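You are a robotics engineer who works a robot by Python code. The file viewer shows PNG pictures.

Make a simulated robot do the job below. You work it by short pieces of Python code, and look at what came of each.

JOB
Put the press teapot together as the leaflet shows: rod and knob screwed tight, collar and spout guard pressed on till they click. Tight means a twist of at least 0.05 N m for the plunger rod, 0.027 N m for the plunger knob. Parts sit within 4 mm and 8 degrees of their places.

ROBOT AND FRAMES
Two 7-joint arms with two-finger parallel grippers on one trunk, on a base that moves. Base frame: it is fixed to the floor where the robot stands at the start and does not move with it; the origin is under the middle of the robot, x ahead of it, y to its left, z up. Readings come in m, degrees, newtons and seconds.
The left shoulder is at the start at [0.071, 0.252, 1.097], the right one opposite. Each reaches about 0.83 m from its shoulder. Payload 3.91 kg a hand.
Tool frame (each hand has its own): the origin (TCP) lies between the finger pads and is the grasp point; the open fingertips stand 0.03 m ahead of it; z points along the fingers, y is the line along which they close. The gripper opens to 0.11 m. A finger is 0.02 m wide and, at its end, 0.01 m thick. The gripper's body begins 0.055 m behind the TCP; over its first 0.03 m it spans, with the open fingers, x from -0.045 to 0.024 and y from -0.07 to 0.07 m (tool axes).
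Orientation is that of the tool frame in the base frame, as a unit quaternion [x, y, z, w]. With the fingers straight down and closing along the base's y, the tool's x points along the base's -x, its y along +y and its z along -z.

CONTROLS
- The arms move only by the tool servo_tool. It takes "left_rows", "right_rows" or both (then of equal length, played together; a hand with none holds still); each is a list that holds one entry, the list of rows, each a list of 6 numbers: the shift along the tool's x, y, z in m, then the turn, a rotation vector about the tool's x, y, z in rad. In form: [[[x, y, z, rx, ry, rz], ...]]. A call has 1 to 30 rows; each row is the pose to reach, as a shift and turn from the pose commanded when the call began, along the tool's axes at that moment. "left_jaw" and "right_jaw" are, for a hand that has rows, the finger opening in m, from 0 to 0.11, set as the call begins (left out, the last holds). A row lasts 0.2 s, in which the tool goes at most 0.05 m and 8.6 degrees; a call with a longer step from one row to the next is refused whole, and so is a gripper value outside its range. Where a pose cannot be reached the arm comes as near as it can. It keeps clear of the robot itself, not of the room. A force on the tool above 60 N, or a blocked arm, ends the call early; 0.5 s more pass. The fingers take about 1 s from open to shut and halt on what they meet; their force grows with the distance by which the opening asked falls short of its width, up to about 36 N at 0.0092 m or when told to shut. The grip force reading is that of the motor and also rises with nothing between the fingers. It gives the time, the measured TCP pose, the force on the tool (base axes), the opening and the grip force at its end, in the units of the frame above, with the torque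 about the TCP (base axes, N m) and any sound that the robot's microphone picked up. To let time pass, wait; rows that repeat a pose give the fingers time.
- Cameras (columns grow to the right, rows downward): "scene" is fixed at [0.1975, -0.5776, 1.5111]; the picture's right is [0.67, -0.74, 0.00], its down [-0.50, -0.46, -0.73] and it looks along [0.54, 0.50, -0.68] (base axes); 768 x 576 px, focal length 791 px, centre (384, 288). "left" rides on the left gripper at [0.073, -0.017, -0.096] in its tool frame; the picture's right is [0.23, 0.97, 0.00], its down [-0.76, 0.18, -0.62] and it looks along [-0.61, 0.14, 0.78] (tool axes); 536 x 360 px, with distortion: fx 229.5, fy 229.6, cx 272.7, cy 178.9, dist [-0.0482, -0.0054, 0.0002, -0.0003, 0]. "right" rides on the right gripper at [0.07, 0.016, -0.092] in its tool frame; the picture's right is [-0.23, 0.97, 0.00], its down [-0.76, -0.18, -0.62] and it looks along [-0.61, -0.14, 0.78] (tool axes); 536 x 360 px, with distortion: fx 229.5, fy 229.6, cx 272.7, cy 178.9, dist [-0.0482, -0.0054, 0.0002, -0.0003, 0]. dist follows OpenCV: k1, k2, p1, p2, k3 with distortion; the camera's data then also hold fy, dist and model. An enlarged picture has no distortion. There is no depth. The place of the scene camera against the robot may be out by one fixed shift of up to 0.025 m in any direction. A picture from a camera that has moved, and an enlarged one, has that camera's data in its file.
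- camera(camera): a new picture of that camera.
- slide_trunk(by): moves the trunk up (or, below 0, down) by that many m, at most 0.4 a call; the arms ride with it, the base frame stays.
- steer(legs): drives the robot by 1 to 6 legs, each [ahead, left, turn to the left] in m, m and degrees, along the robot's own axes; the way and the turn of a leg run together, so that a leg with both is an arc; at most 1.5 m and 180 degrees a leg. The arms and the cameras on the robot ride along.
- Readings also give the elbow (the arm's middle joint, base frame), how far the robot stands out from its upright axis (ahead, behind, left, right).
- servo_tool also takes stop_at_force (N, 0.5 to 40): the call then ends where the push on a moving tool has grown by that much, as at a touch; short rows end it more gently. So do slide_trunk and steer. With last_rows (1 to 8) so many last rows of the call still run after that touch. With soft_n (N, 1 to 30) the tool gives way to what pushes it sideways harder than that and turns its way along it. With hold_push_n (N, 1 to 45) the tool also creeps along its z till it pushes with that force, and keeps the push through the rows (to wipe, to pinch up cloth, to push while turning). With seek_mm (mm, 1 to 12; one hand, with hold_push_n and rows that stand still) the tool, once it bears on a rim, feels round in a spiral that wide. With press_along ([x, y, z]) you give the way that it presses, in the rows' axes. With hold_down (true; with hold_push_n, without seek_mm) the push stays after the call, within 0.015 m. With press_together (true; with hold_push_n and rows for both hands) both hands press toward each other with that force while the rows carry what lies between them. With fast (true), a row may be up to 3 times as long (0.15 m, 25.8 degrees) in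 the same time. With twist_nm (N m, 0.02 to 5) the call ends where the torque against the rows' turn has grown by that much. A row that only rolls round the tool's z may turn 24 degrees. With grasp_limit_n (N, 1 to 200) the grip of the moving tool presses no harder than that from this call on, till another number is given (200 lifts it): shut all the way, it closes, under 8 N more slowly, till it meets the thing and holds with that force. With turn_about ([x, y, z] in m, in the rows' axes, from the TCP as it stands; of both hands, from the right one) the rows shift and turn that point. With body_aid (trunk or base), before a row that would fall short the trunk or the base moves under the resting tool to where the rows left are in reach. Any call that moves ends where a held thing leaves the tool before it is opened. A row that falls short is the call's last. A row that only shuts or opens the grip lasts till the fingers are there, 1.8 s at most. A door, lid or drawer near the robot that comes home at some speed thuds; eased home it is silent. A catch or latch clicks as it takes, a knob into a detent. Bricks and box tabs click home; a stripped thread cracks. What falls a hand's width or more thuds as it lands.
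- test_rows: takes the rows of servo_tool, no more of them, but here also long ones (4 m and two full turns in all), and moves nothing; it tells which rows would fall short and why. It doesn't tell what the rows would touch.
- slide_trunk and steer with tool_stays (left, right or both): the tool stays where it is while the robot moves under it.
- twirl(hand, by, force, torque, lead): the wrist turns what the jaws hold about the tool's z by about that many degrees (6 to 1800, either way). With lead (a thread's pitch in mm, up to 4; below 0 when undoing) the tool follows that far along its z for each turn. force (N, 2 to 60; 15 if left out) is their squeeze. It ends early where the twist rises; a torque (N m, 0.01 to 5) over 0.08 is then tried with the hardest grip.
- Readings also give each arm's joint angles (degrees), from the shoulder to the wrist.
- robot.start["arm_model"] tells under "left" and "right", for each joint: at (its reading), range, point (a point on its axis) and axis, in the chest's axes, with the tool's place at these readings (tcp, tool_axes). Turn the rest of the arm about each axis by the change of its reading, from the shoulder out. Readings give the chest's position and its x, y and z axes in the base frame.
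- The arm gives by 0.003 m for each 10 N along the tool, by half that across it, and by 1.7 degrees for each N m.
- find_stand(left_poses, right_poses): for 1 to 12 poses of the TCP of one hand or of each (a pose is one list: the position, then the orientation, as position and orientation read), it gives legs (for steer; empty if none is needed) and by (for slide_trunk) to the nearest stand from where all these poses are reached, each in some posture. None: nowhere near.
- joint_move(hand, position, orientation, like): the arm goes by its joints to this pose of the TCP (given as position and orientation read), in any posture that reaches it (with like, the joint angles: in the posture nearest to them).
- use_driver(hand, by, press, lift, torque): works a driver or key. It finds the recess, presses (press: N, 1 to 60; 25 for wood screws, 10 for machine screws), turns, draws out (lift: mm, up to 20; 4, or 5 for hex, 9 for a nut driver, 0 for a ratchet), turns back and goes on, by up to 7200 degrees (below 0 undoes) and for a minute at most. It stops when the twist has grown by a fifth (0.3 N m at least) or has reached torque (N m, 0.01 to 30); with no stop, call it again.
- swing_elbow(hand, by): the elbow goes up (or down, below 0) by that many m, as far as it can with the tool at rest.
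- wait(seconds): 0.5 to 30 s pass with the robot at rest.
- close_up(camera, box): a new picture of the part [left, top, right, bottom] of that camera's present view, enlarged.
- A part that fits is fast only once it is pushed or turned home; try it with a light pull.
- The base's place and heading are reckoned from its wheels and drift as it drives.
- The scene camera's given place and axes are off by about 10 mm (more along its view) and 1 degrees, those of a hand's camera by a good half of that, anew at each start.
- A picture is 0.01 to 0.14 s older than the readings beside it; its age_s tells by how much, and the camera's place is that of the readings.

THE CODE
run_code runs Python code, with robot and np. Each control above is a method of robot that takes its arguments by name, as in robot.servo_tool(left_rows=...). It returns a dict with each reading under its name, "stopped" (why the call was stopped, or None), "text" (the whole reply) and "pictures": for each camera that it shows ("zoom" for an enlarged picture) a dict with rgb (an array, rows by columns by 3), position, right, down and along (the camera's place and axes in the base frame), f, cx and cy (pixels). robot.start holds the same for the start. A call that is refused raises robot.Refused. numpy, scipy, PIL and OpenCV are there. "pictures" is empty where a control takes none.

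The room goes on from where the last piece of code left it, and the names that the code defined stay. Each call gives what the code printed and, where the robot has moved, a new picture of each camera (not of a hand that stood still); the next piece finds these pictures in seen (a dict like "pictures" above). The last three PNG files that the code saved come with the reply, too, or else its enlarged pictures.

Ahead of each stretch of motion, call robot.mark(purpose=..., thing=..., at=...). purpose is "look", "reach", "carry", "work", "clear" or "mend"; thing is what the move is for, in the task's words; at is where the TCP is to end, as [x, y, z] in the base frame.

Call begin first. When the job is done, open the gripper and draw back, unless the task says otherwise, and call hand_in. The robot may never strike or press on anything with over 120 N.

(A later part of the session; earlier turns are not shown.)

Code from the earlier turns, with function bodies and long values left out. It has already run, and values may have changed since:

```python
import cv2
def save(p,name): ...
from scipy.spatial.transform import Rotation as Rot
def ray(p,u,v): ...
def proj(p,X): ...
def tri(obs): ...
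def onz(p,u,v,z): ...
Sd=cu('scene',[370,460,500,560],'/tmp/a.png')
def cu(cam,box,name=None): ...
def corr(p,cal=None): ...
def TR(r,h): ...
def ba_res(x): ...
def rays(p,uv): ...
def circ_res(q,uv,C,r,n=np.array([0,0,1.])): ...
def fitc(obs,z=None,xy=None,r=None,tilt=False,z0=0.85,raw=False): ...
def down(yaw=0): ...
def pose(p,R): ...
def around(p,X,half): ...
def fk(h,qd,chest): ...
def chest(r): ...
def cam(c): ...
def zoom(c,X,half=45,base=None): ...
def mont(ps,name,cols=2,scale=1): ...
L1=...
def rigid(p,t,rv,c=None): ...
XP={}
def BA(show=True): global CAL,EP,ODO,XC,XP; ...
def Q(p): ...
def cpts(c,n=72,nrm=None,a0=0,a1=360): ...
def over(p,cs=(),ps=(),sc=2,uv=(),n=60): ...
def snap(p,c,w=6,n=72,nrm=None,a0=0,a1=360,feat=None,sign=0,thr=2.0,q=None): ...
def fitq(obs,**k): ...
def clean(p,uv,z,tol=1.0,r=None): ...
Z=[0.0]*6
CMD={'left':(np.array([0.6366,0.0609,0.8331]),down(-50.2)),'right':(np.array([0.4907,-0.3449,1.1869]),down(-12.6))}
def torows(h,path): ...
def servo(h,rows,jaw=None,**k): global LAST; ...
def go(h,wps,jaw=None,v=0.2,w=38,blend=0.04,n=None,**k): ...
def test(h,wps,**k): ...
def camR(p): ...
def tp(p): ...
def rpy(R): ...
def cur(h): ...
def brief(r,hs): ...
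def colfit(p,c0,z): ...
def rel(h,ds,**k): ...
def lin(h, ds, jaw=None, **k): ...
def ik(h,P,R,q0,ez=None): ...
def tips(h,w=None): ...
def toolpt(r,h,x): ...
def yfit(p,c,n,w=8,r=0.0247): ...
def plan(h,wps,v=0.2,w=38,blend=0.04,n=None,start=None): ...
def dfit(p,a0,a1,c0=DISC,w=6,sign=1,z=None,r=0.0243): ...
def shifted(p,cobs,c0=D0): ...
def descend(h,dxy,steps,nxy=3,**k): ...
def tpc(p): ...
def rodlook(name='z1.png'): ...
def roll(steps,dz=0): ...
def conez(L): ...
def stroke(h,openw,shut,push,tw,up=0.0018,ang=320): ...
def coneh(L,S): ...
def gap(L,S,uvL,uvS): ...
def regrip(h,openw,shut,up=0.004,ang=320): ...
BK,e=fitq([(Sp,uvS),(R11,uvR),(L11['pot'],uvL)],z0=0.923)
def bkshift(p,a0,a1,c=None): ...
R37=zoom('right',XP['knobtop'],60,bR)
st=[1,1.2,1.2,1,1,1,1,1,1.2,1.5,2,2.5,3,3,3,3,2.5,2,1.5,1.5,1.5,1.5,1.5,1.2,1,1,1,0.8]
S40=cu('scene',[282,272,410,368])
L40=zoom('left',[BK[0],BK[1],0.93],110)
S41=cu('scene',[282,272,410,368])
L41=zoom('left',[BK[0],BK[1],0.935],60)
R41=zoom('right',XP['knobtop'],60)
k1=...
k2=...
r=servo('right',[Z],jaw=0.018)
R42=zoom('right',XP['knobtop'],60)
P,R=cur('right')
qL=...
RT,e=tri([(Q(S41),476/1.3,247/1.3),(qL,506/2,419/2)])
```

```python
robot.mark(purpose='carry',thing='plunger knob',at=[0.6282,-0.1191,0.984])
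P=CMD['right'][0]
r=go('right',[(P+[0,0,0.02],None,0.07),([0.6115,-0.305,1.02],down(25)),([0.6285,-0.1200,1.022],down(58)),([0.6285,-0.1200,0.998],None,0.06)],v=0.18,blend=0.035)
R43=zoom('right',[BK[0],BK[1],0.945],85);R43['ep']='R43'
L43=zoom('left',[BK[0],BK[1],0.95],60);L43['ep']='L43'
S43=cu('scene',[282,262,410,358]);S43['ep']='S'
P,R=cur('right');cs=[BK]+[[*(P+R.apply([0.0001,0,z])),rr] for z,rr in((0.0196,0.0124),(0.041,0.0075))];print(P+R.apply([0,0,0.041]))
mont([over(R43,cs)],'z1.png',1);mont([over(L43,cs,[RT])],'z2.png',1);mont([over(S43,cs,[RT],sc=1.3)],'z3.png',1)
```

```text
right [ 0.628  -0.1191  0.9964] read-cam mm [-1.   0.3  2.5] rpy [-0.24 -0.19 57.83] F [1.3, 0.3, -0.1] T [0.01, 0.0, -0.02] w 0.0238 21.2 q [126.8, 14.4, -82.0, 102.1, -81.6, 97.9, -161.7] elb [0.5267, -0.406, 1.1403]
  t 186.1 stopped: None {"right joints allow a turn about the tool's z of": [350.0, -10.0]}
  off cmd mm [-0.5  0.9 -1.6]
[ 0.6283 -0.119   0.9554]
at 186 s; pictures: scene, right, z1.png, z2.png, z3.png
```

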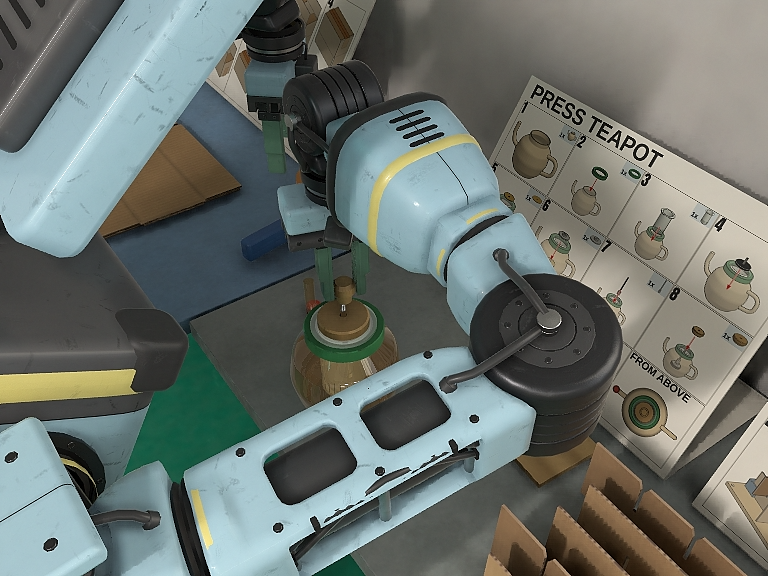

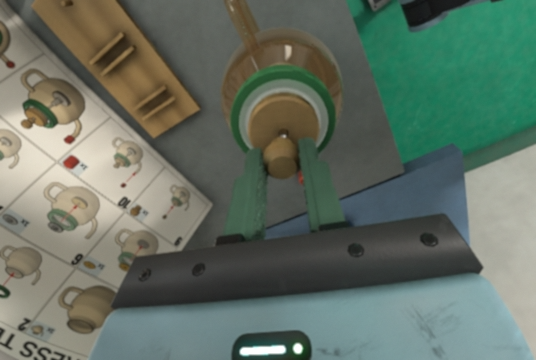

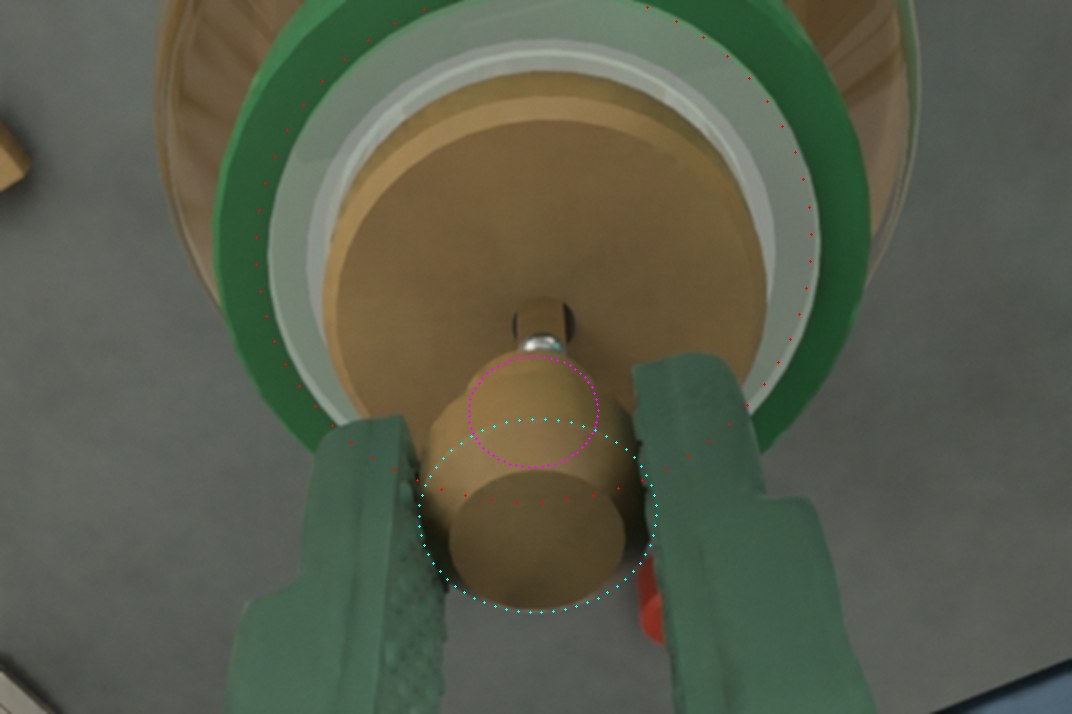

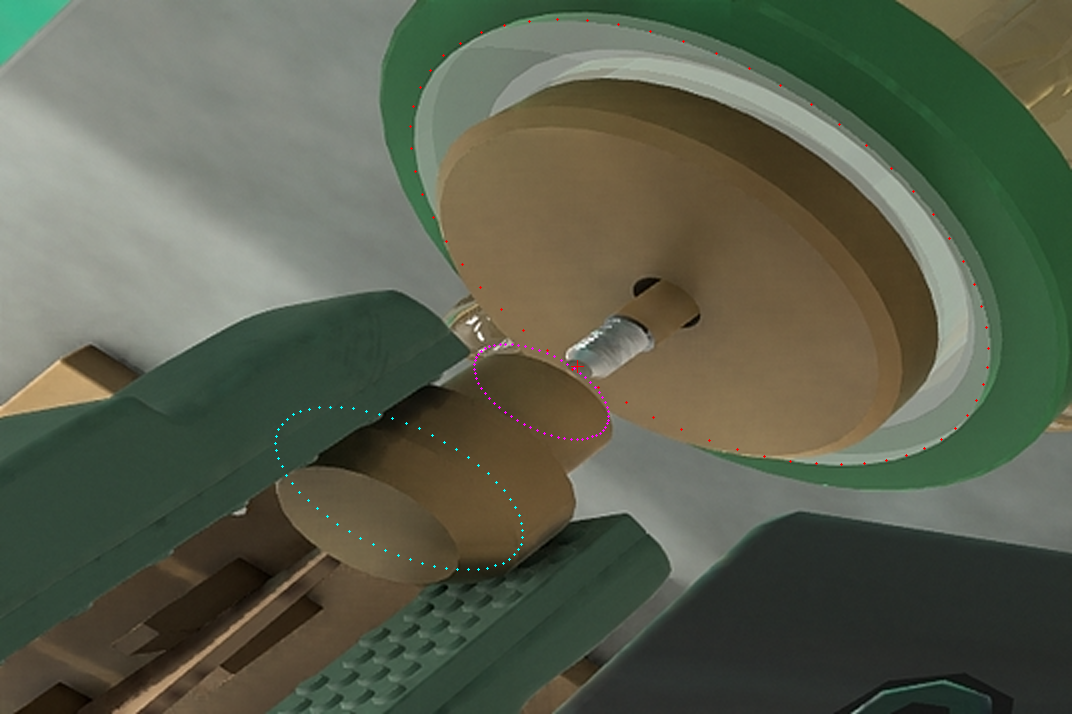

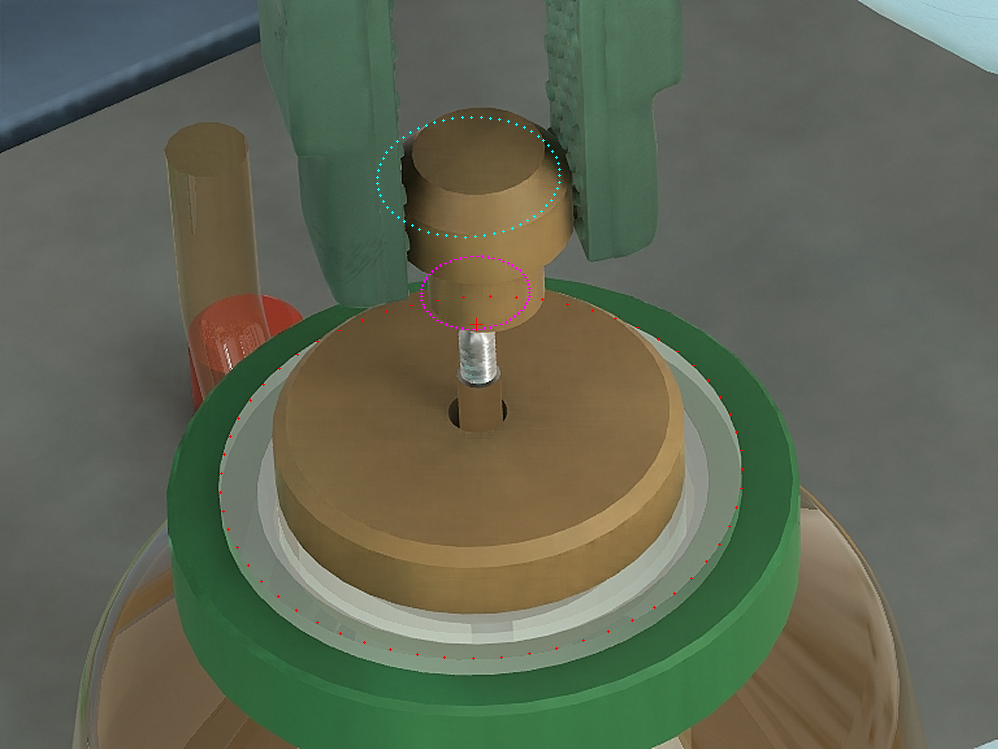

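```python
LH=np.array([0.6278,-0.119,0.9329])
qL=shifted(L43,onz(Q(L43),666.5/2,302.5/2,LH[2]),LH);qR=shifted(R43,onz(Q(R43),544/2,324/2,LH[2]),LH)
ob=[(Q(S43),479/1.3,151/1.3),(qL,367/2,524/2),(qR,537.5/2,539/2)]
X,e=tri(ob);print(X,e,(RT-X)*1000)
d=(RT-X)[:2]-[0.0002,0.0001]
assert np.linalg.norm(d)<0.003 and max(e)<0.6
r=descend('right',d,[1.2,1.2,1.2,1,1,1,1,1,1,1,1,1,1,1,1],stop_at_force=4)
def knoblook(name='z1.png'):
    L=zoom('left',[BK[0],BK[1],0.945],45);L['ep']='Lx';S=cu('scene',[282,262,410,358]);S['ep']='S'
    mont([cv2.resize(L['rgb'],None,fx=1.6,fy=1.6,interpolation=cv2.INTER_CUBIC),S['rgb'][:,110:640]],name);return L,S
L44,S44=knoblook()
```

```text
[ 0.6282 -0.1211  0.9816] [0.6, 0.3, 0.4] [ -0.0638   1.9823 -32.3348]
Traceback (most recent call last):
  File "code82", line 7, in <module>
    assert np.linalg.norm(d)<0.003 and max(e)<0.6
           ^^^^^^^^^^^^^^^^^^^^^^^^^^^^^^^^^^^^^^
AssertionError
at 186 s; pictures: none, as the robot has not moved
```

```python
r=descend('right',[-0.0003,0.0017],[1.2,1.2,1.2,1,1,1,1,1,1,1,1,1,1,1,1,1],stop_at_force=4)
def knoblook(name='z1.png'):
    L=zoom('left',[BK[0],BK[1],0.945],45);L['ep']='Lx';S=cu('scene',[282,262,410,358]);S['ep']='S'
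    mont([cv2.resize(L['rgb'],None,fx=1.6,fy=1.6,interpolation=cv2.INTER_CUBIC),S['rgb'][:,110:640]],name);return L,S
L44,S44=knoblook()
```

```text
right [ 0.6273 -0.1176  0.9845] read-cam mm [-0.2  0.8  1.1] rpy [-0.22 -0.31 57.82] F [0.8, -0.3, 1.0] T [0.04, -0.03, -0.01] w 0.0238 21.6 q [125.6, 14.2, -82.8, 102.6, -83.0, 96.9, -161.3] elb [0.5261, -0.4072, 1.1343]
  t 189.9 stopped: stopped in row 16 (right hand): the force on the tool changed by as much as was asked; the commanded pose now lies on the row's line, as far along as the tool got {"right joints allow a turn about the tool's z of": [360.0, -10.0], 'stopped in row 16 (right hand)': "the force on the tool changed by as much as was asked; the commanded pose now lies on the row's line, as far along as the tool got"}
  off cmd mm [0. 0. 0.]
at 190 s; pictures: scene, right, z1.png
```

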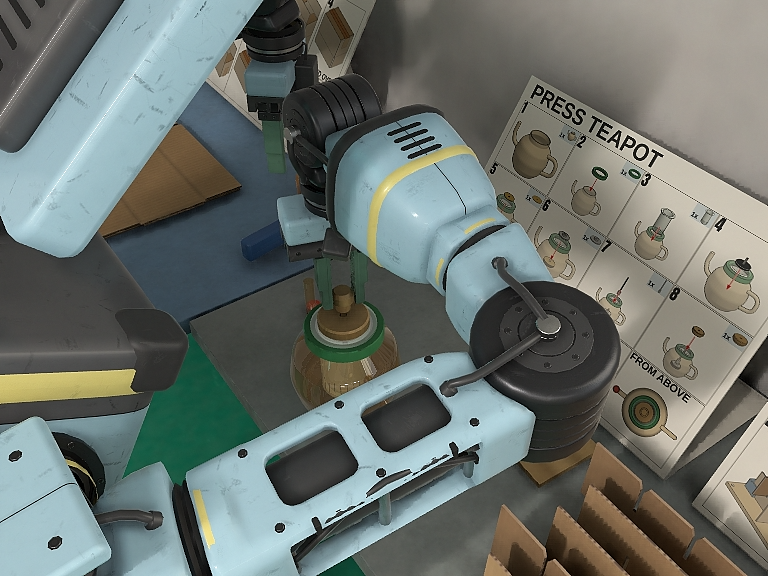

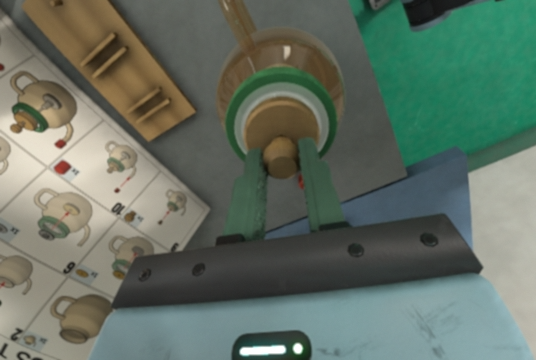

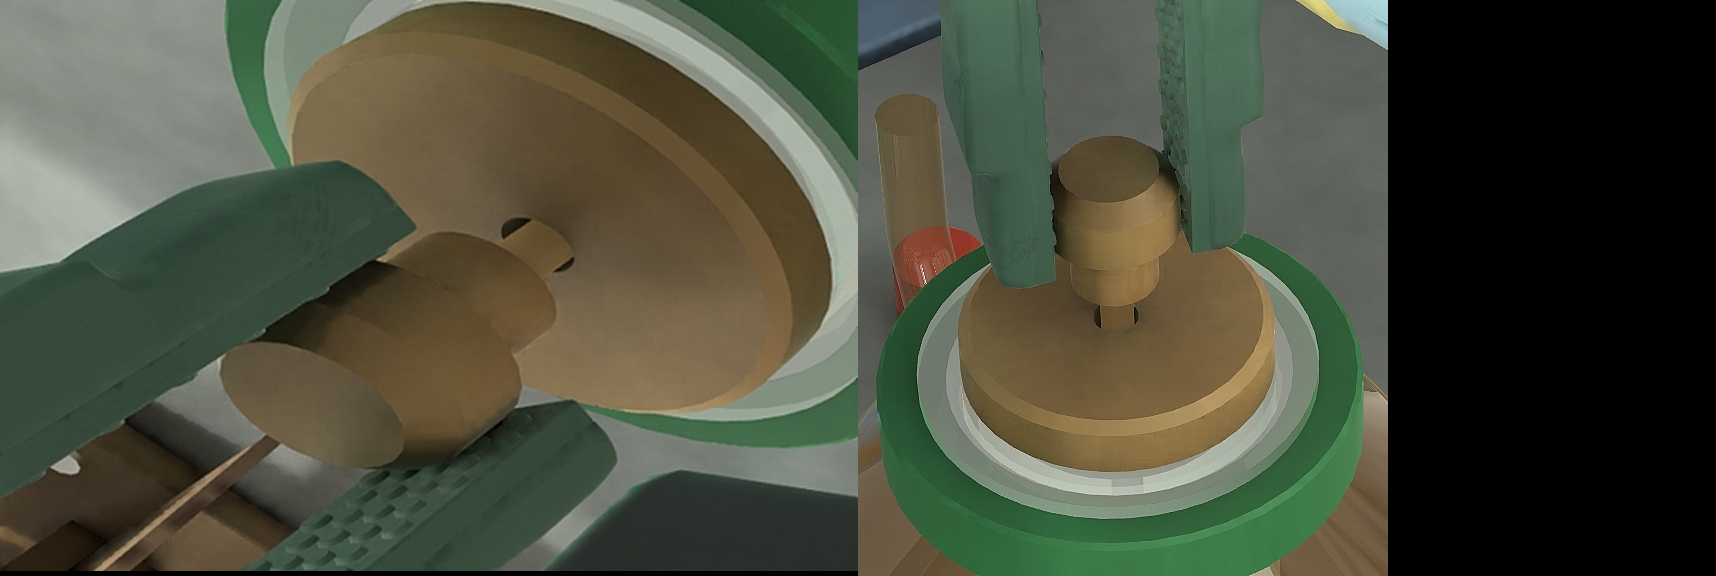

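```python
robot.mark(purpose='work',thing='plunger knob',at=[0.628,-0.119,0.981])
r=servo('right',roll([0.01,0.01,0.01,6,12,18]+[22]*12+[14,6]),hold_push_n=8,twist_nm=0.045)
L45,S45=knoblook()
```

```text
right [ 0.6275 -0.1182  0.9835] read-cam mm [0.4 1.9 0.5] rpy [-0.22  0.02 98.04] F [-1.0, 0.9, 6.4] T [0.04, 0.09, -0.05] w 0.0237 21.1 q [135.8, 14.5, -94.4, 102.6, -75.2, 86.2, 156.4] elb [0.5169, -0.4047, 1.1839]
  t 195.1 stopped: None {"right joints allow a turn about the tool's z of": [40.0, -330.0]}
  off cmd mm [0. 0. 0.]
at 195 s; pictures: scene, right, z1.png
```

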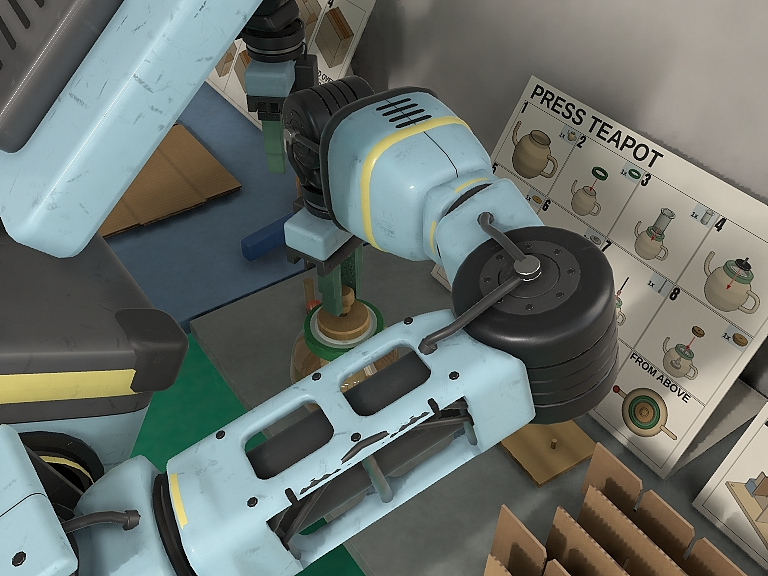

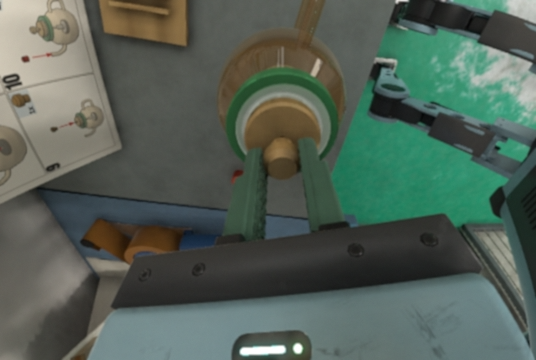

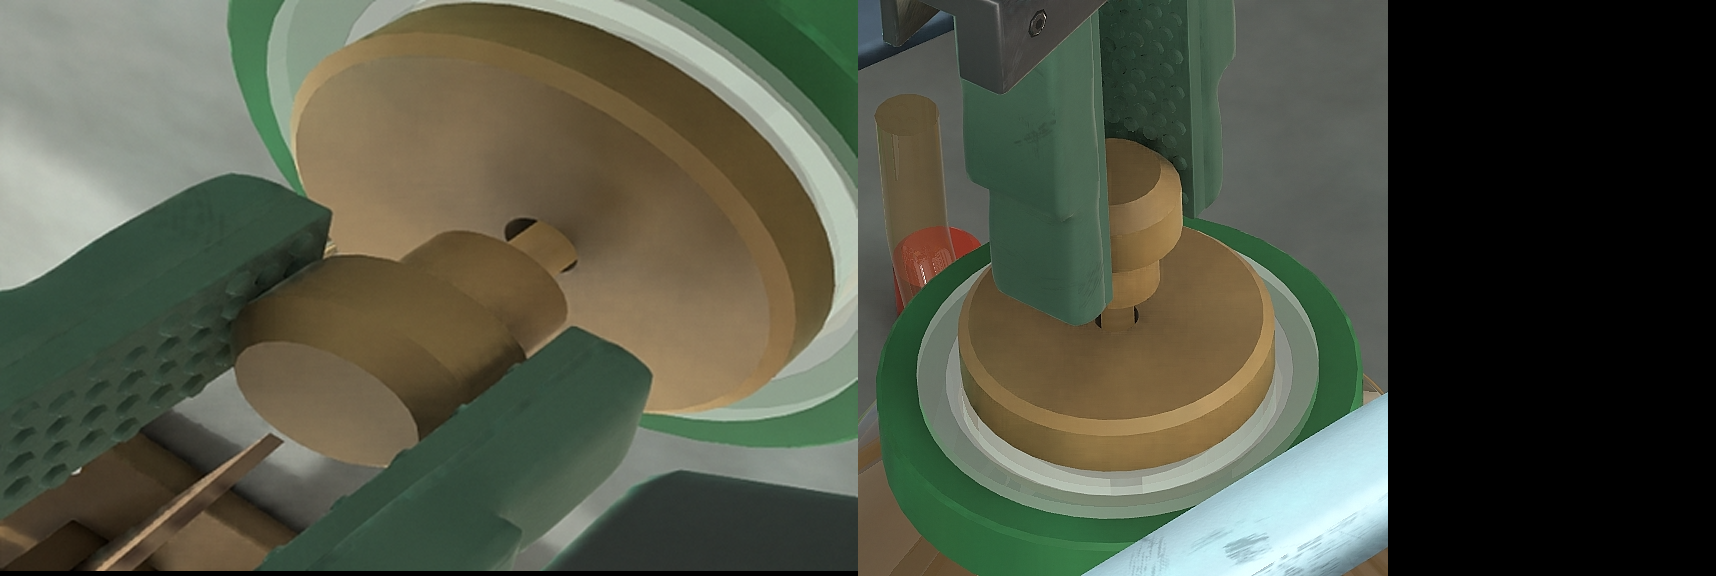

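```python
KL=[]
for i in range(3):
    r=stroke('right',0.036,0.018,8,0.045,up=0.0035);KL.append(knoblook(f'z{i+1}.png'))
    if r['stopped'] or 'heard' in r: break
```

```text
right [ 0.6274 -0.1181  0.9836] read-cam mm [0.4 1.9 0.5] rpy [-0.2   0.13 98.03] F [0.8, 0.2, 0.7] T [0.05, -0.01, 0.01] w 0.0354 0.1 q [135.8, 14.4, -94.3, 102.6, -75.2, 86.3, 156.5] elb [0.5169, -0.4047, 1.1839]
  t 196.1 stopped: None {'left_mean force': [0.2, 0.07, 0.3], 'right_mean force': [-0.01, 0.06, 0.18], "right joints allow a turn about the tool's z of": [40.0, -330.0]}
  off cmd mm [-0.1  0.1  0.1]
right [ 0.6277 -0.1167  0.9819] read-cam mm [0.4 0.3 2.3] rpy [ 0.03 -0.23 58.27] F [-0.2, 0.0, 0.2] T [0.02, -0.03, -0.03] w 0.0354 0.0 q [121.8, 13.8, -79.0, 102.5, -85.7, 100.5, -161.5] elb [0.5294, -0.4032, 1.1163]
  t 199.5 stopped: None {"right joints allow a turn about the tool's z of": [360.0, -10.0]}
  off cmd mm [ 0.3  1.5 -5.2]
right [ 0.6275 -0.1179  0.9832] read-cam mm [0.6 1.5 1. ] rpy [-0.03 -0.32 57.84] F [-0.2, -0.1, -0.3] T [0.02, 0.01, 0.0] w 0.0231 20.1 q [121.8, 13.8, -79.0, 102.5, -85.7, 100.5, -161.1] elb [0.5294, -0.4032, 1.1163]
  t 200.0 stopped: None {'left_mean force': [0.21, 0.0, -0.05], 'right_mean force': [0.23, 0.11, -0.13], "right joints allow a turn about the tool's z of": [360.0, -10.0]}
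  off cmd mm [-0.   0.3 -3.8]
right [ 0.6276 -0.1159  0.9821] read-cam mm [ 0.3 -1.6  1.5] rpy [-0.28 -0.25 98.  ] F [0.0, -0.5, 7.4] T [-0.04, 0.01, 0.01] w 0.0231 20.0 q [127.3, 14.5, -85.3, 102.6, -81.8, 94.5, 158.2] elb [0.526, -0.4089, 1.1435]
  t 205.1 stopped: None {"right joints allow a turn about the tool's z of": [10.0, -330.0]}
  off cmd mm [0. 0. 0.]
right [ 0.6275 -0.116   0.9823] read-cam mm [ 0.4 -1.7  1.5] rpy [-0.29 -0.23 97.92] F [-0.9, 0.5, 0.8] T [-0.03, -0.05, -0.02] w 0.0362 0.0 q [127.4, 14.5, -85.3, 102.7, -81.7, 94.5, 158.3] elb [0.525, -0.4082, 1.1434]
  t 206.1 stopped: None {'left_mean force': [-0.19, -0.13, 0.62], 'right_mean force': [-0.17, 0.15, -0.03], "right joints allow a turn about the tool's z of": [10.0, -330.0]}
  off cmd mm [-0.1 -0.1  0.2]
right [ 0.6283 -0.1159  0.9812] read-cam mm [-0.3 -0.9  1.8] rpy [ 0.21 -0.02 58.23] F [-0.3, 0.2, -0.5] T [-0.01, -0.03, -0.02] w 0.0362 0.0 q [121.3, 13.6, -79.0, 102.3, -86.1, 100.6, -161.6] elb [0.5288, -0.4052, 1.1141]
  t 209.5 stopped: None {"right joints allow a turn about the tool's z of": [360.0, -10.0]}
  off cmd mm [ 0.8  0.  -4.4]
right [ 0.6284 -0.1159  0.9813] read-cam mm [-0.4 -0.9  1.8] rpy [ 0.2  -0.02 58.2 ] F [0.2, 0.3, 0.8] T [0.0, 0.01, 0.0] w 0.0235 19.6 q [121.3, 13.6, -79.0, 102.3, -86.1, 100.6, -161.6] elb [0.5288, -0.4052, 1.1141]
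  t 210.3 stopped: None {'left_mean force': [0.07, -0.19, 0.16], 'right_mean force': [0.22, 0.11, 0.19], "right joints allow a turn about the tool's z of": [360.0, -10.0]}
  off cmd mm [ 0.8 -0.  -4.3]
right [ 0.6278 -0.1166  0.9806] read-cam mm [-0.3 -1.2  0.3] rpy [-0.51  0.02 97.96] F [-0.3, -0.1, 5.8] T [-0.05, 0.04, -0.03] w 0.0235 18.9 q [126.0, 14.4, -84.4, 102.8, -82.9, 95.4, 158.4] elb [0.5291, -0.4083, 1.1361]
  t 215.4 stopped: None {"right joints allow a turn about the tool's z of": [10.0, -330.0]}
  off cmd mm [0. 0. 0.]
right [ 0.6279 -0.1168  0.9809] read-cam mm [-0.3 -1.1  0.2] rpy [-0.49  0.06 97.89] F [0.1, 0.9, -0.8] T [0.02, -0.01, 0.03] w 0.0356 0.0 q [126.1, 14.4, -84.4, 102.8, -82.9, 95.5, 158.6] elb [0.5271, -0.4062, 1.1363]
  t 216.4 stopped: None {'left_mean force': [-0.08, -0.03, -0.12], 'right_mean force': [0.2, 0.13, 0.49], "right joints allow a turn about the tool's z of": [10.0, -330.0]}
  off cmd mm [ 0.2 -0.2  0.2]
right [ 0.6283 -0.1173  0.9793] read-cam mm [-0.8  0.6  1.5] rpy [-0.09 -0.01 58.1 ] F [0.5, 0.0, 0.0] T [0.03, -0.02, 0.0] w 0.0356 0.0 q [121.3, 13.6, -79.2, 102.6, -86.3, 100.5, -161.3] elb [0.5289, -0.4024, 1.1138]
  t 219.8 stopped: None {"right joints allow a turn about the tool's z of": [360.0, -10.0]}
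  off cmd mm [ 0.5 -0.7 -4.8]
right [ 0.6277 -0.1176  0.981 ] read-cam mm [ 0.8 -1.2  0.5] rpy [-0.12 -0.12 58.24] F [0.5, 0.0, 0.1] T [-0.01, -0.02, 0.06] w 0.0238 22.0 q [121.3, 13.6, -79.2, 102.5, -86.3, 100.5, -161.4] elb [0.5289, -0.4024, 1.1138]
  t 220.3 stopped: None {'left_mean force': [-0.03, -0.03, -0.13], 'right_mean force': [0.0, -0.05, -0.09], "right joints allow a turn about the tool's z of": [360.0, -10.0]}
  off cmd mm [-0.1 -1.  -3.1]
right [ 0.6262 -0.1187  0.9794] read-cam mm [1.4 1.7 1.4] rpy [  0.22  -0.31 -61.55] F [0.0, 0.3, 0.3] T [0.01, -0.03, 0.02] w 0.0237 22.1 q [122.2, 13.8, -80.2, 102.8, -85.8, 99.7, -41.5] elb [0.5262, -0.405, 1.1151]
  t 223.3 stopped: stopped in row 11 (right hand): the torque grew by the amount asked; the commanded pose is now the measured one {"right joints allow a turn about the tool's z of": [210.0, -130.0], 'stopped in row 11 (right hand)': 'the torque grew by the amount asked; the commanded pose is now the measured one'}
  off cmd mm [0. 0. 0.]
at 223 s; pictures: scene, right, z1.png, z2.png, z3.png
```

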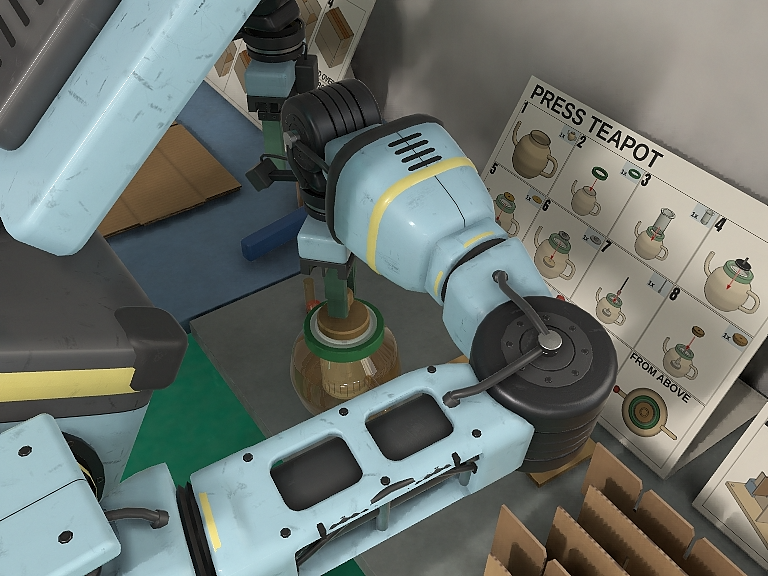

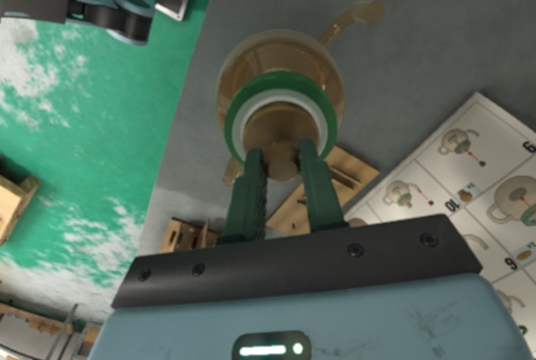

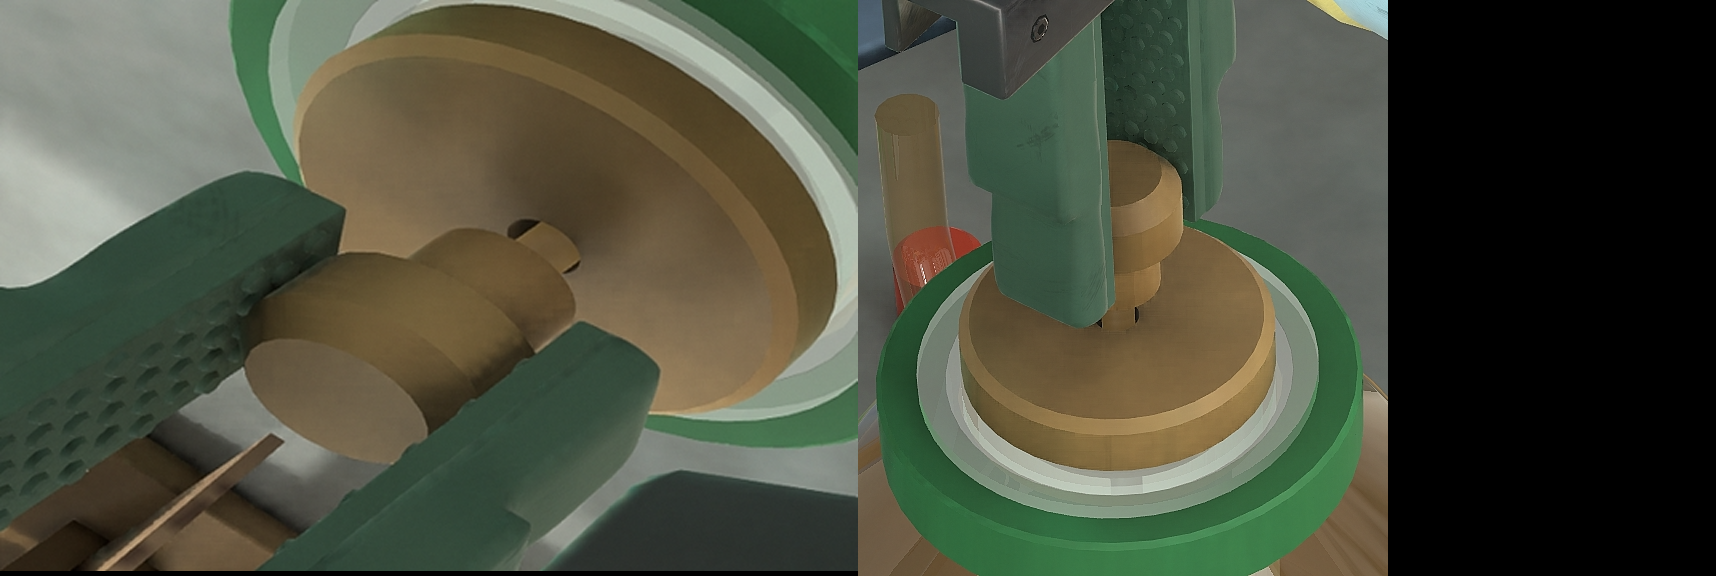

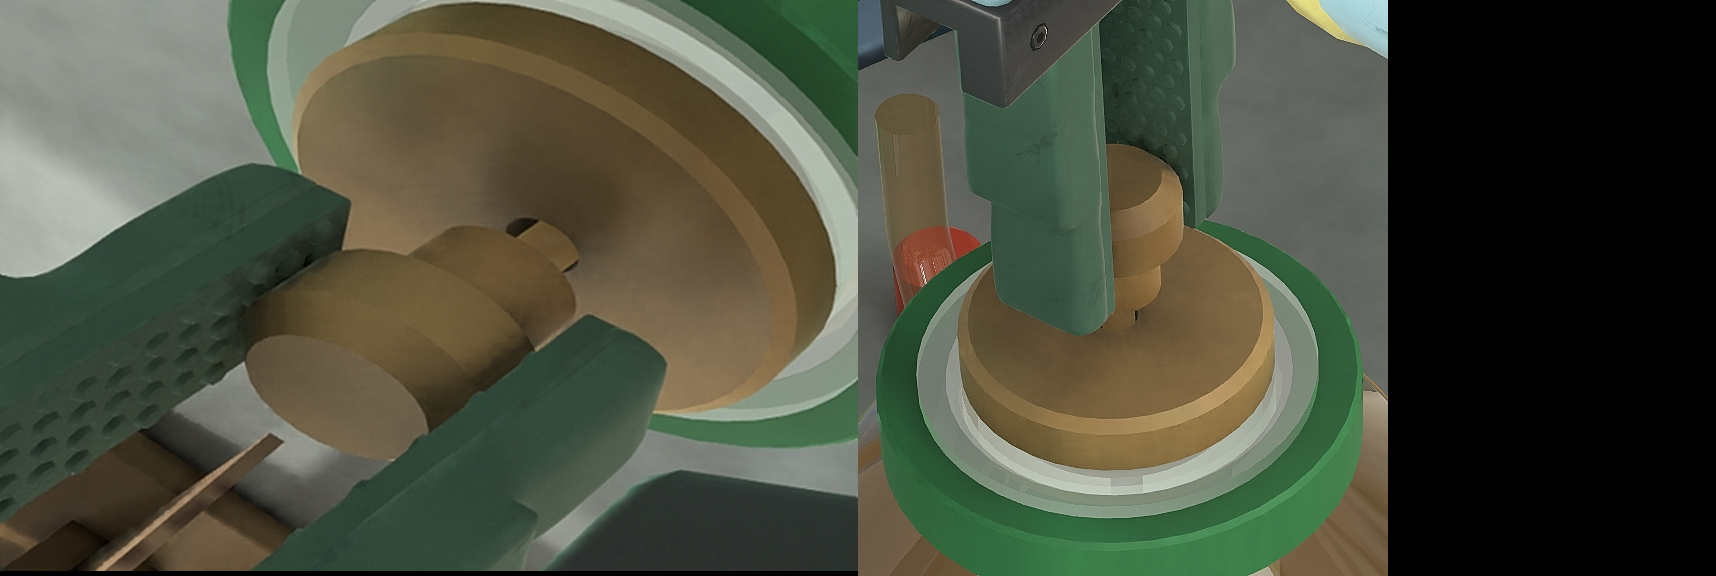

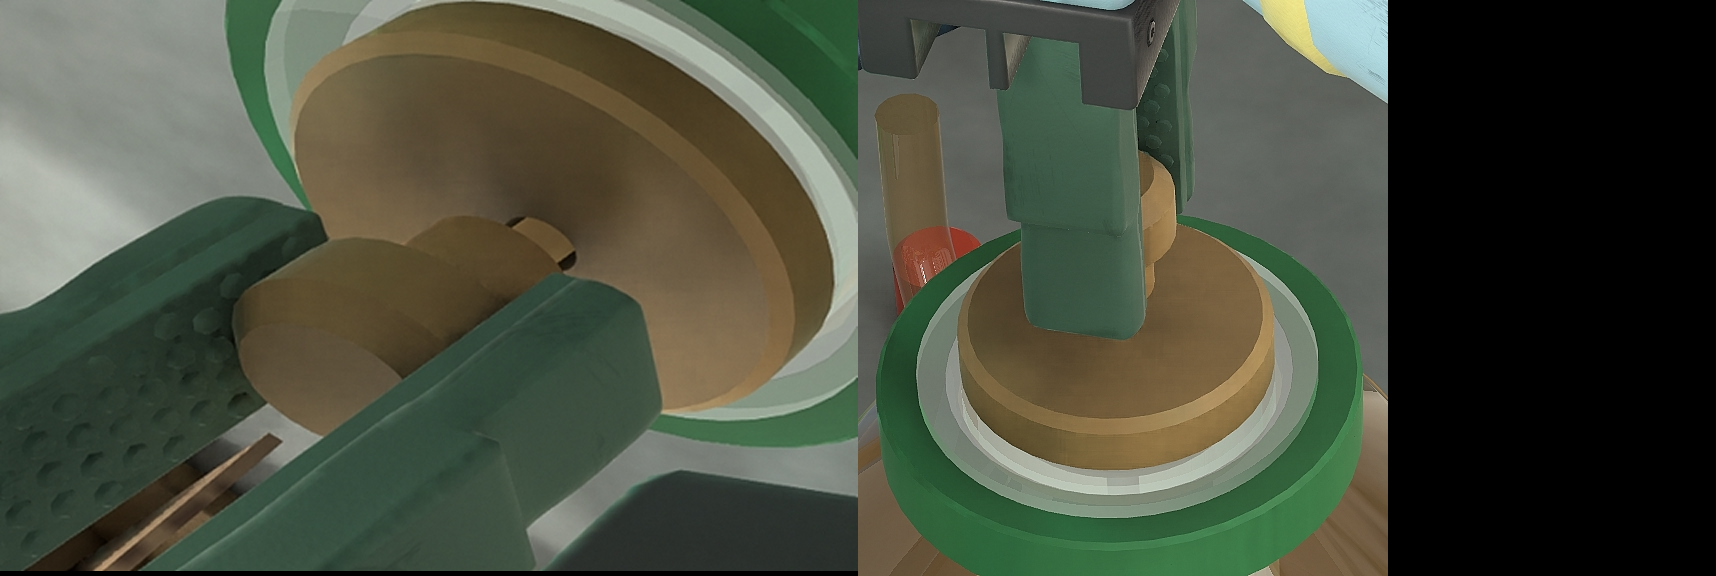

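```python
qL=shifted(L41,onz(Q(L41),594.5/2,353/2,LH[2]),LH);print('shoulder',tri([(Q(S41),479/1.3,294/1.3),(qL,558/2,384/2)]))
L,S=KL[1];qL=shifted(L,onz(Q(L),542.5/1.6,245/1.6,LH[2]),LH)
print('knob top one stroke ago',tri([(Q(S),1162-50-858+110,177),(qL,337/1.6,397/1.6)]))
r=servo('right',roll([0.01]*5+[2]*14),hold_push_n=10,twist_nm=0.045)
```

```text
shoulder (array([ 0.6282, -0.1191,  0.9403]), [0.0, 0.0])
knob top one stroke ago (array([ 0.6284, -0.119 ,  0.9666]), [0.2, 0.2])
right [ 0.627  -0.1188  0.9798] read-cam mm [0.5 1.6 0.6] rpy [  0.45  -0.28 -62.63] F [-0.1, -0.5, -0.3] T [0.0, -0.04, -0.03] w 0.0237 21.7 q [122.1, 13.9, -80.2, 103.1, -86.0, 99.5, -40.4] elb [0.5292, -0.408, 1.1181]
  t 225.1 stopped: stopped in row 7 (right hand): the torque grew by the amount asked; the commanded pose is now the measured one {"right joints allow a turn about the tool's z of": [210.0, -130.0], 'stopped in row 7 (right hand)': 'the torque grew by the amount asked; the commanded pose is now the measured one'}
  off cmd mm [0. 0. 0.]
at 225 s; pictures: scene
```

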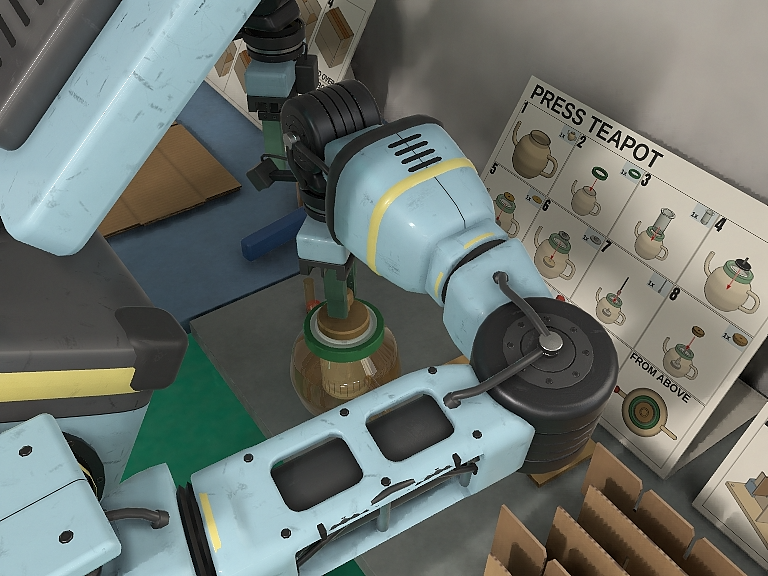

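```python
print('pot floor',fitq([(L1['pot'],[(214,100),(229,180),(294,252),(364,247),(226,50)])],z=0.801))
robot.mark(purpose='reach',thing='teapot (to hold it down by the knob)',at=[0.628,-0.119,0.981])
r=servo('right',[Z],jaw=0.036)
r=servo('right',roll([-9,-18,-23,-23,-23,-15,-8],dz=-0.001))
RG=down(-115)*Rot.from_euler('y',-15,degrees=True);zg=RG.apply([0,0,1]);print(zg)
G=np.array([XP['guardtop'][0],XP['guardtop'][1],0.8095]);PG=G-0.026*zg;print(PG)
CMD['left']=(np.array([0.734,0.080,1.0395]),cur('left')[1])
W=[(PG+[0.006,0.014,0.075],RG),(PG+[0,0,0.024],None,0.06)]
test('left',W,v=0.12)
```

```text
pot floor (array([ 0.6203, -0.1178,  0.801 ,  0.0432]), 2.47)
right [ 0.6267 -0.1188  0.9798] read-cam mm [0.6 1.6 0.6] rpy [  0.5   -0.3  -62.65] F [0.5, 0.3, 0.0] T [0.02, 0.0, 0.0] w 0.0357 0.1 q [122.1, 13.9, -80.2, 103.2, -86.1, 99.5, -40.3] elb [0.5292, -0.408, 1.1181]
  t 225.7 stopped: None {'left_mean force': [-0.26, -0.32, 0.27], 'right_mean force': [-0.05, 0.03, 0.08], "right joints allow a turn about the tool's z of": [210.0, -130.0]}
  off cmd mm [-0.2  0.   0. ]
right [ 0.6281 -0.1164  0.9801] read-cam mm [-0.4 -1.4  2. ] rpy [-0.49 -0.27 56.53] F [0.4, -0.1, 0.2] T [-0.03, -0.03, 0.0] w 0.0357 0.1 q [121.7, 13.8, -79.8, 103.0, -86.3, 99.9, -159.6] elb [0.5294, -0.4057, 1.1137]
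  t 227.5 stopped: None {"right joints allow a turn about the tool's z of": [350.0, -10.0]}
  off cmd mm [ 1.1  2.5 -0.7]
[-0.1094 -0.2346 -0.9659]
[0.706  0.0205 0.8346]
15 every row is in reach
at 228 s; pictures: scene, right
```

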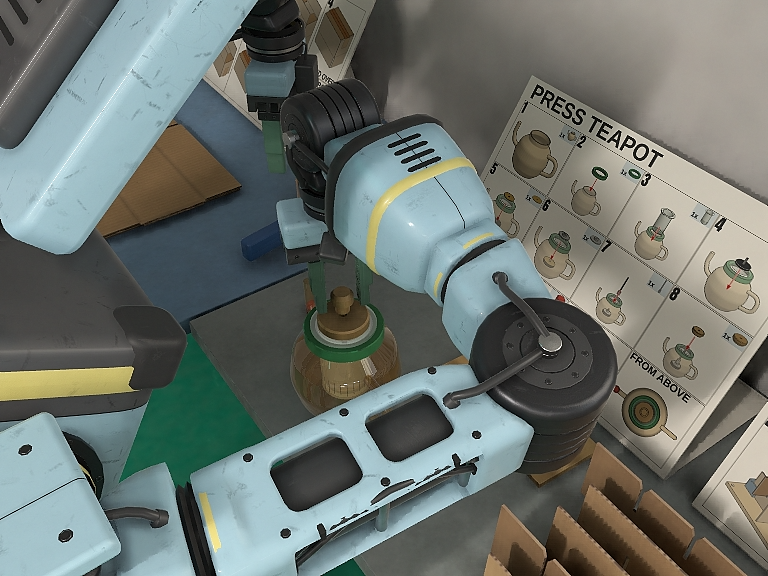

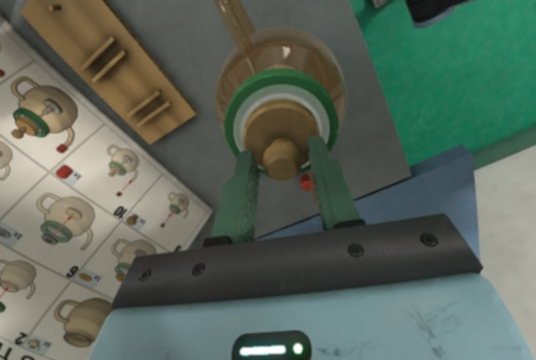

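```python
robot.mark(purpose='reach',thing='spout guard',at=[float(x) for x in PG.round(4)])
r=go('left',W,v=0.12,jaw=0.044,blend=0.02)
L46=zoom('left',XP['guardtop'],65);L46['ep']='L46'
S46=cu('scene',[250,235,378,331]);S46['ep']='S'
mont([over(L46,[],[XP['guardtop']]+tips('left'))],'z1.png',1);mont([over(S46,[],[XP['guardtop']]+tips('left'),sc=1.3)],'z2.png',1)
```

```text
left [0.7067 0.0205 0.8583] read-cam mm [0.2 0.  1. ] rpy [  -0.07  -15.08 -115.15] F [-0.2, 0.4, -0.3] T [0.0, 0.03, 0.0] w 0.0439 0.0 q [112.1, 43.9, -89.7, 107.3, 92.9, -75.3, -40.4] elb [0.6261, 0.354, 1.0623]
  t 230.8 stopped: None {"left joints allow a turn about the tool's z of": [130.0, -210.0]}
  off cmd mm [ 0.7 -0.1 -0.3]
at 231 s; pictures: scene, left, z1.png, z2.png
```

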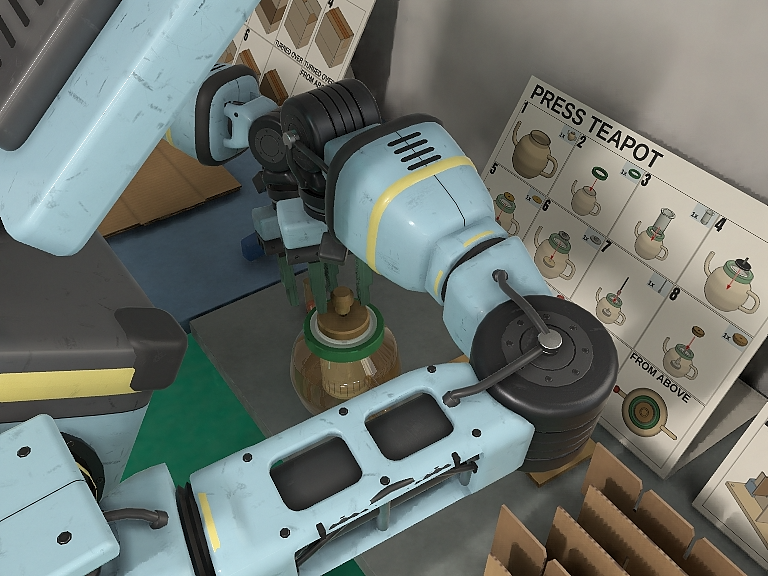

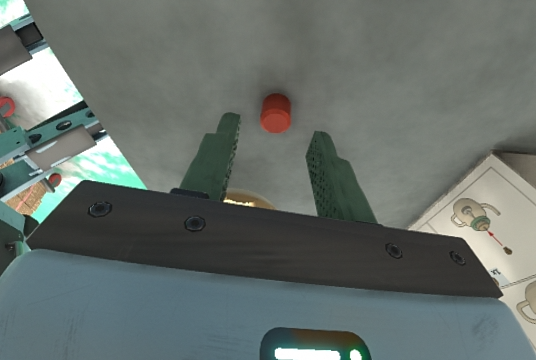

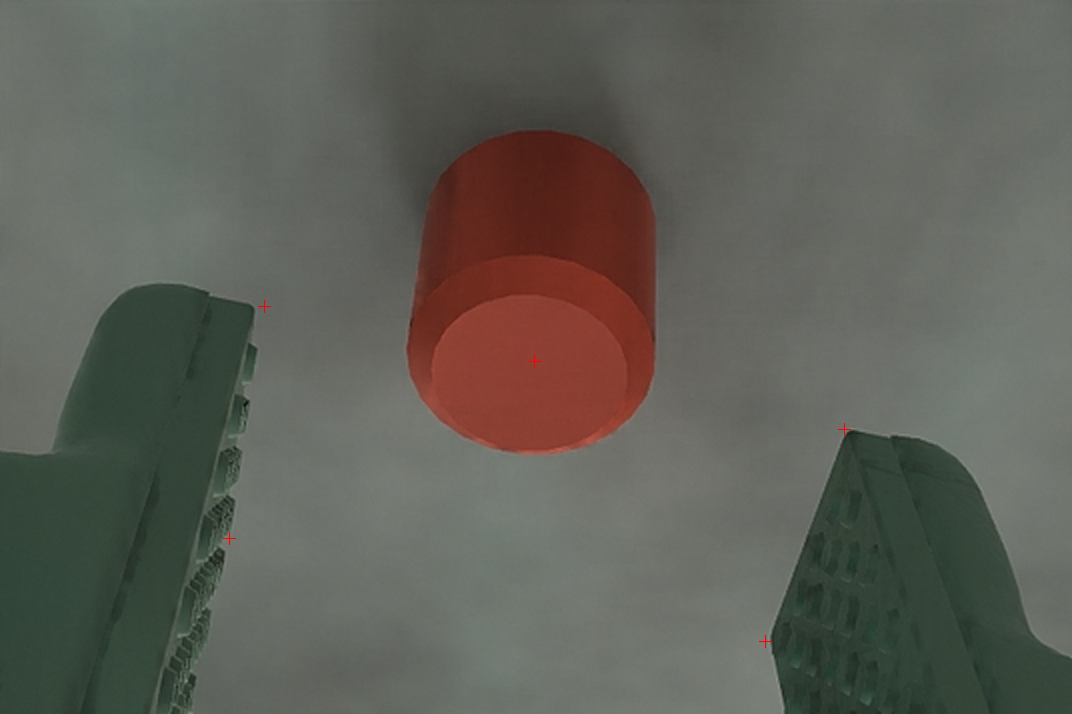

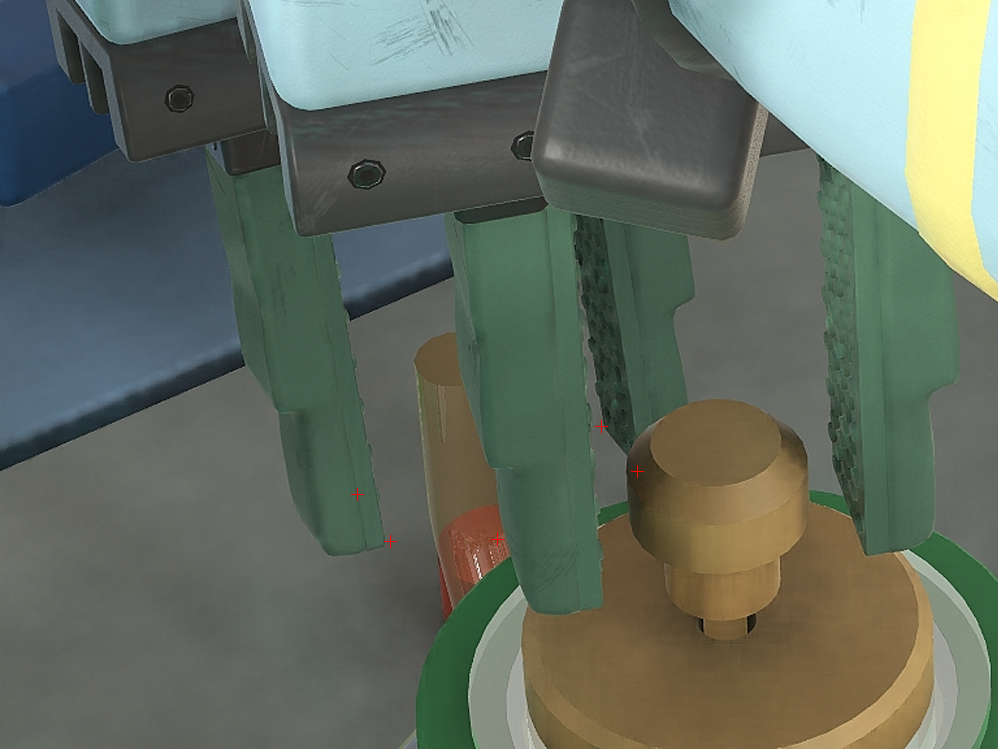

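```python
P,R=cur('left');g=onz(Q(L46),529.5/2,372.5/2,XP['guardtop'][2]);print(g)
print(fitq([(L46,np.array([(407,350),(528,255),(656,355),(531,455),(445,281),(617,285)])/2)],xy=g,z0=0.814),fitq([(L46,np.array([(541,130),(445,173),(640,172),(480,144),(600,141)])/2)],xy=g,z0=0.798))
d=(np.r_[g[:2],0.8095]-0.026*zg-P);print(d)
st=np.array([2,3,4,4,4,3,2,1.5]);st=st*(-d[2]*1000)/st.sum()
r=descend('left',d[:2],st,stop_at_force=3)
assert not r['stopped']
r=servo('left',[Z],jaw=0.0)
L47=zoom('left',XP['guardtop'],60);L47['ep']='L47'
mont([over(L47,[],[XP['guardtop']]+tips('left'))],'z1.png',1)
```

```text
[0.7026 0.0134 0.8159]
(array([0.7026, 0.0134, 0.8144, 0.0102]), 0.26) (array([0.7026, 0.0134, 0.7971, 0.0101]), 1.29)
[-0.0013 -0.0009 -0.0237]
left [0.7045 0.0186 0.836 ] read-cam mm [ 1.   1.6 -0.5] rpy [  -0.17  -15.04 -114.98] F [0.9, -0.3, -0.3] T [0.02, -0.01, 0.0] w 0.0439 0.1 q [109.7, 43.4, -90.6, 106.6, 90.6, -73.4, -40.6] elb [0.6273, 0.3548, 1.0526]
  t 232.7 stopped: None {"left joints allow a turn about the tool's z of": [130.0, -210.0]}
  off cmd mm [-0.2 -1.   1. ]
left [0.7045 0.0186 0.8358] read-cam mm [ 1.   1.5 -0.4] rpy [  -0.17  -15.04 -114.98] F [0.6, 0.2, -0.3] T [-0.03, 0.0, 0.03] w 0.0195 35.7 q [109.7, 43.4, -90.6, 106.6, 90.5, -73.4, -40.6] elb [0.6273, 0.3548, 1.0526]
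  t 233.5 stopped: None {'left_mean force': [0.2, 0.21, -0.33], 'right_mean force': [0.17, -0.45, -0.23], "left joints allow a turn about the tool's z of": [130.0, -210.0]}
  off cmd mm [-0.2 -1.   0.8]
at 234 s; pictures: scene, left, z1.png
```

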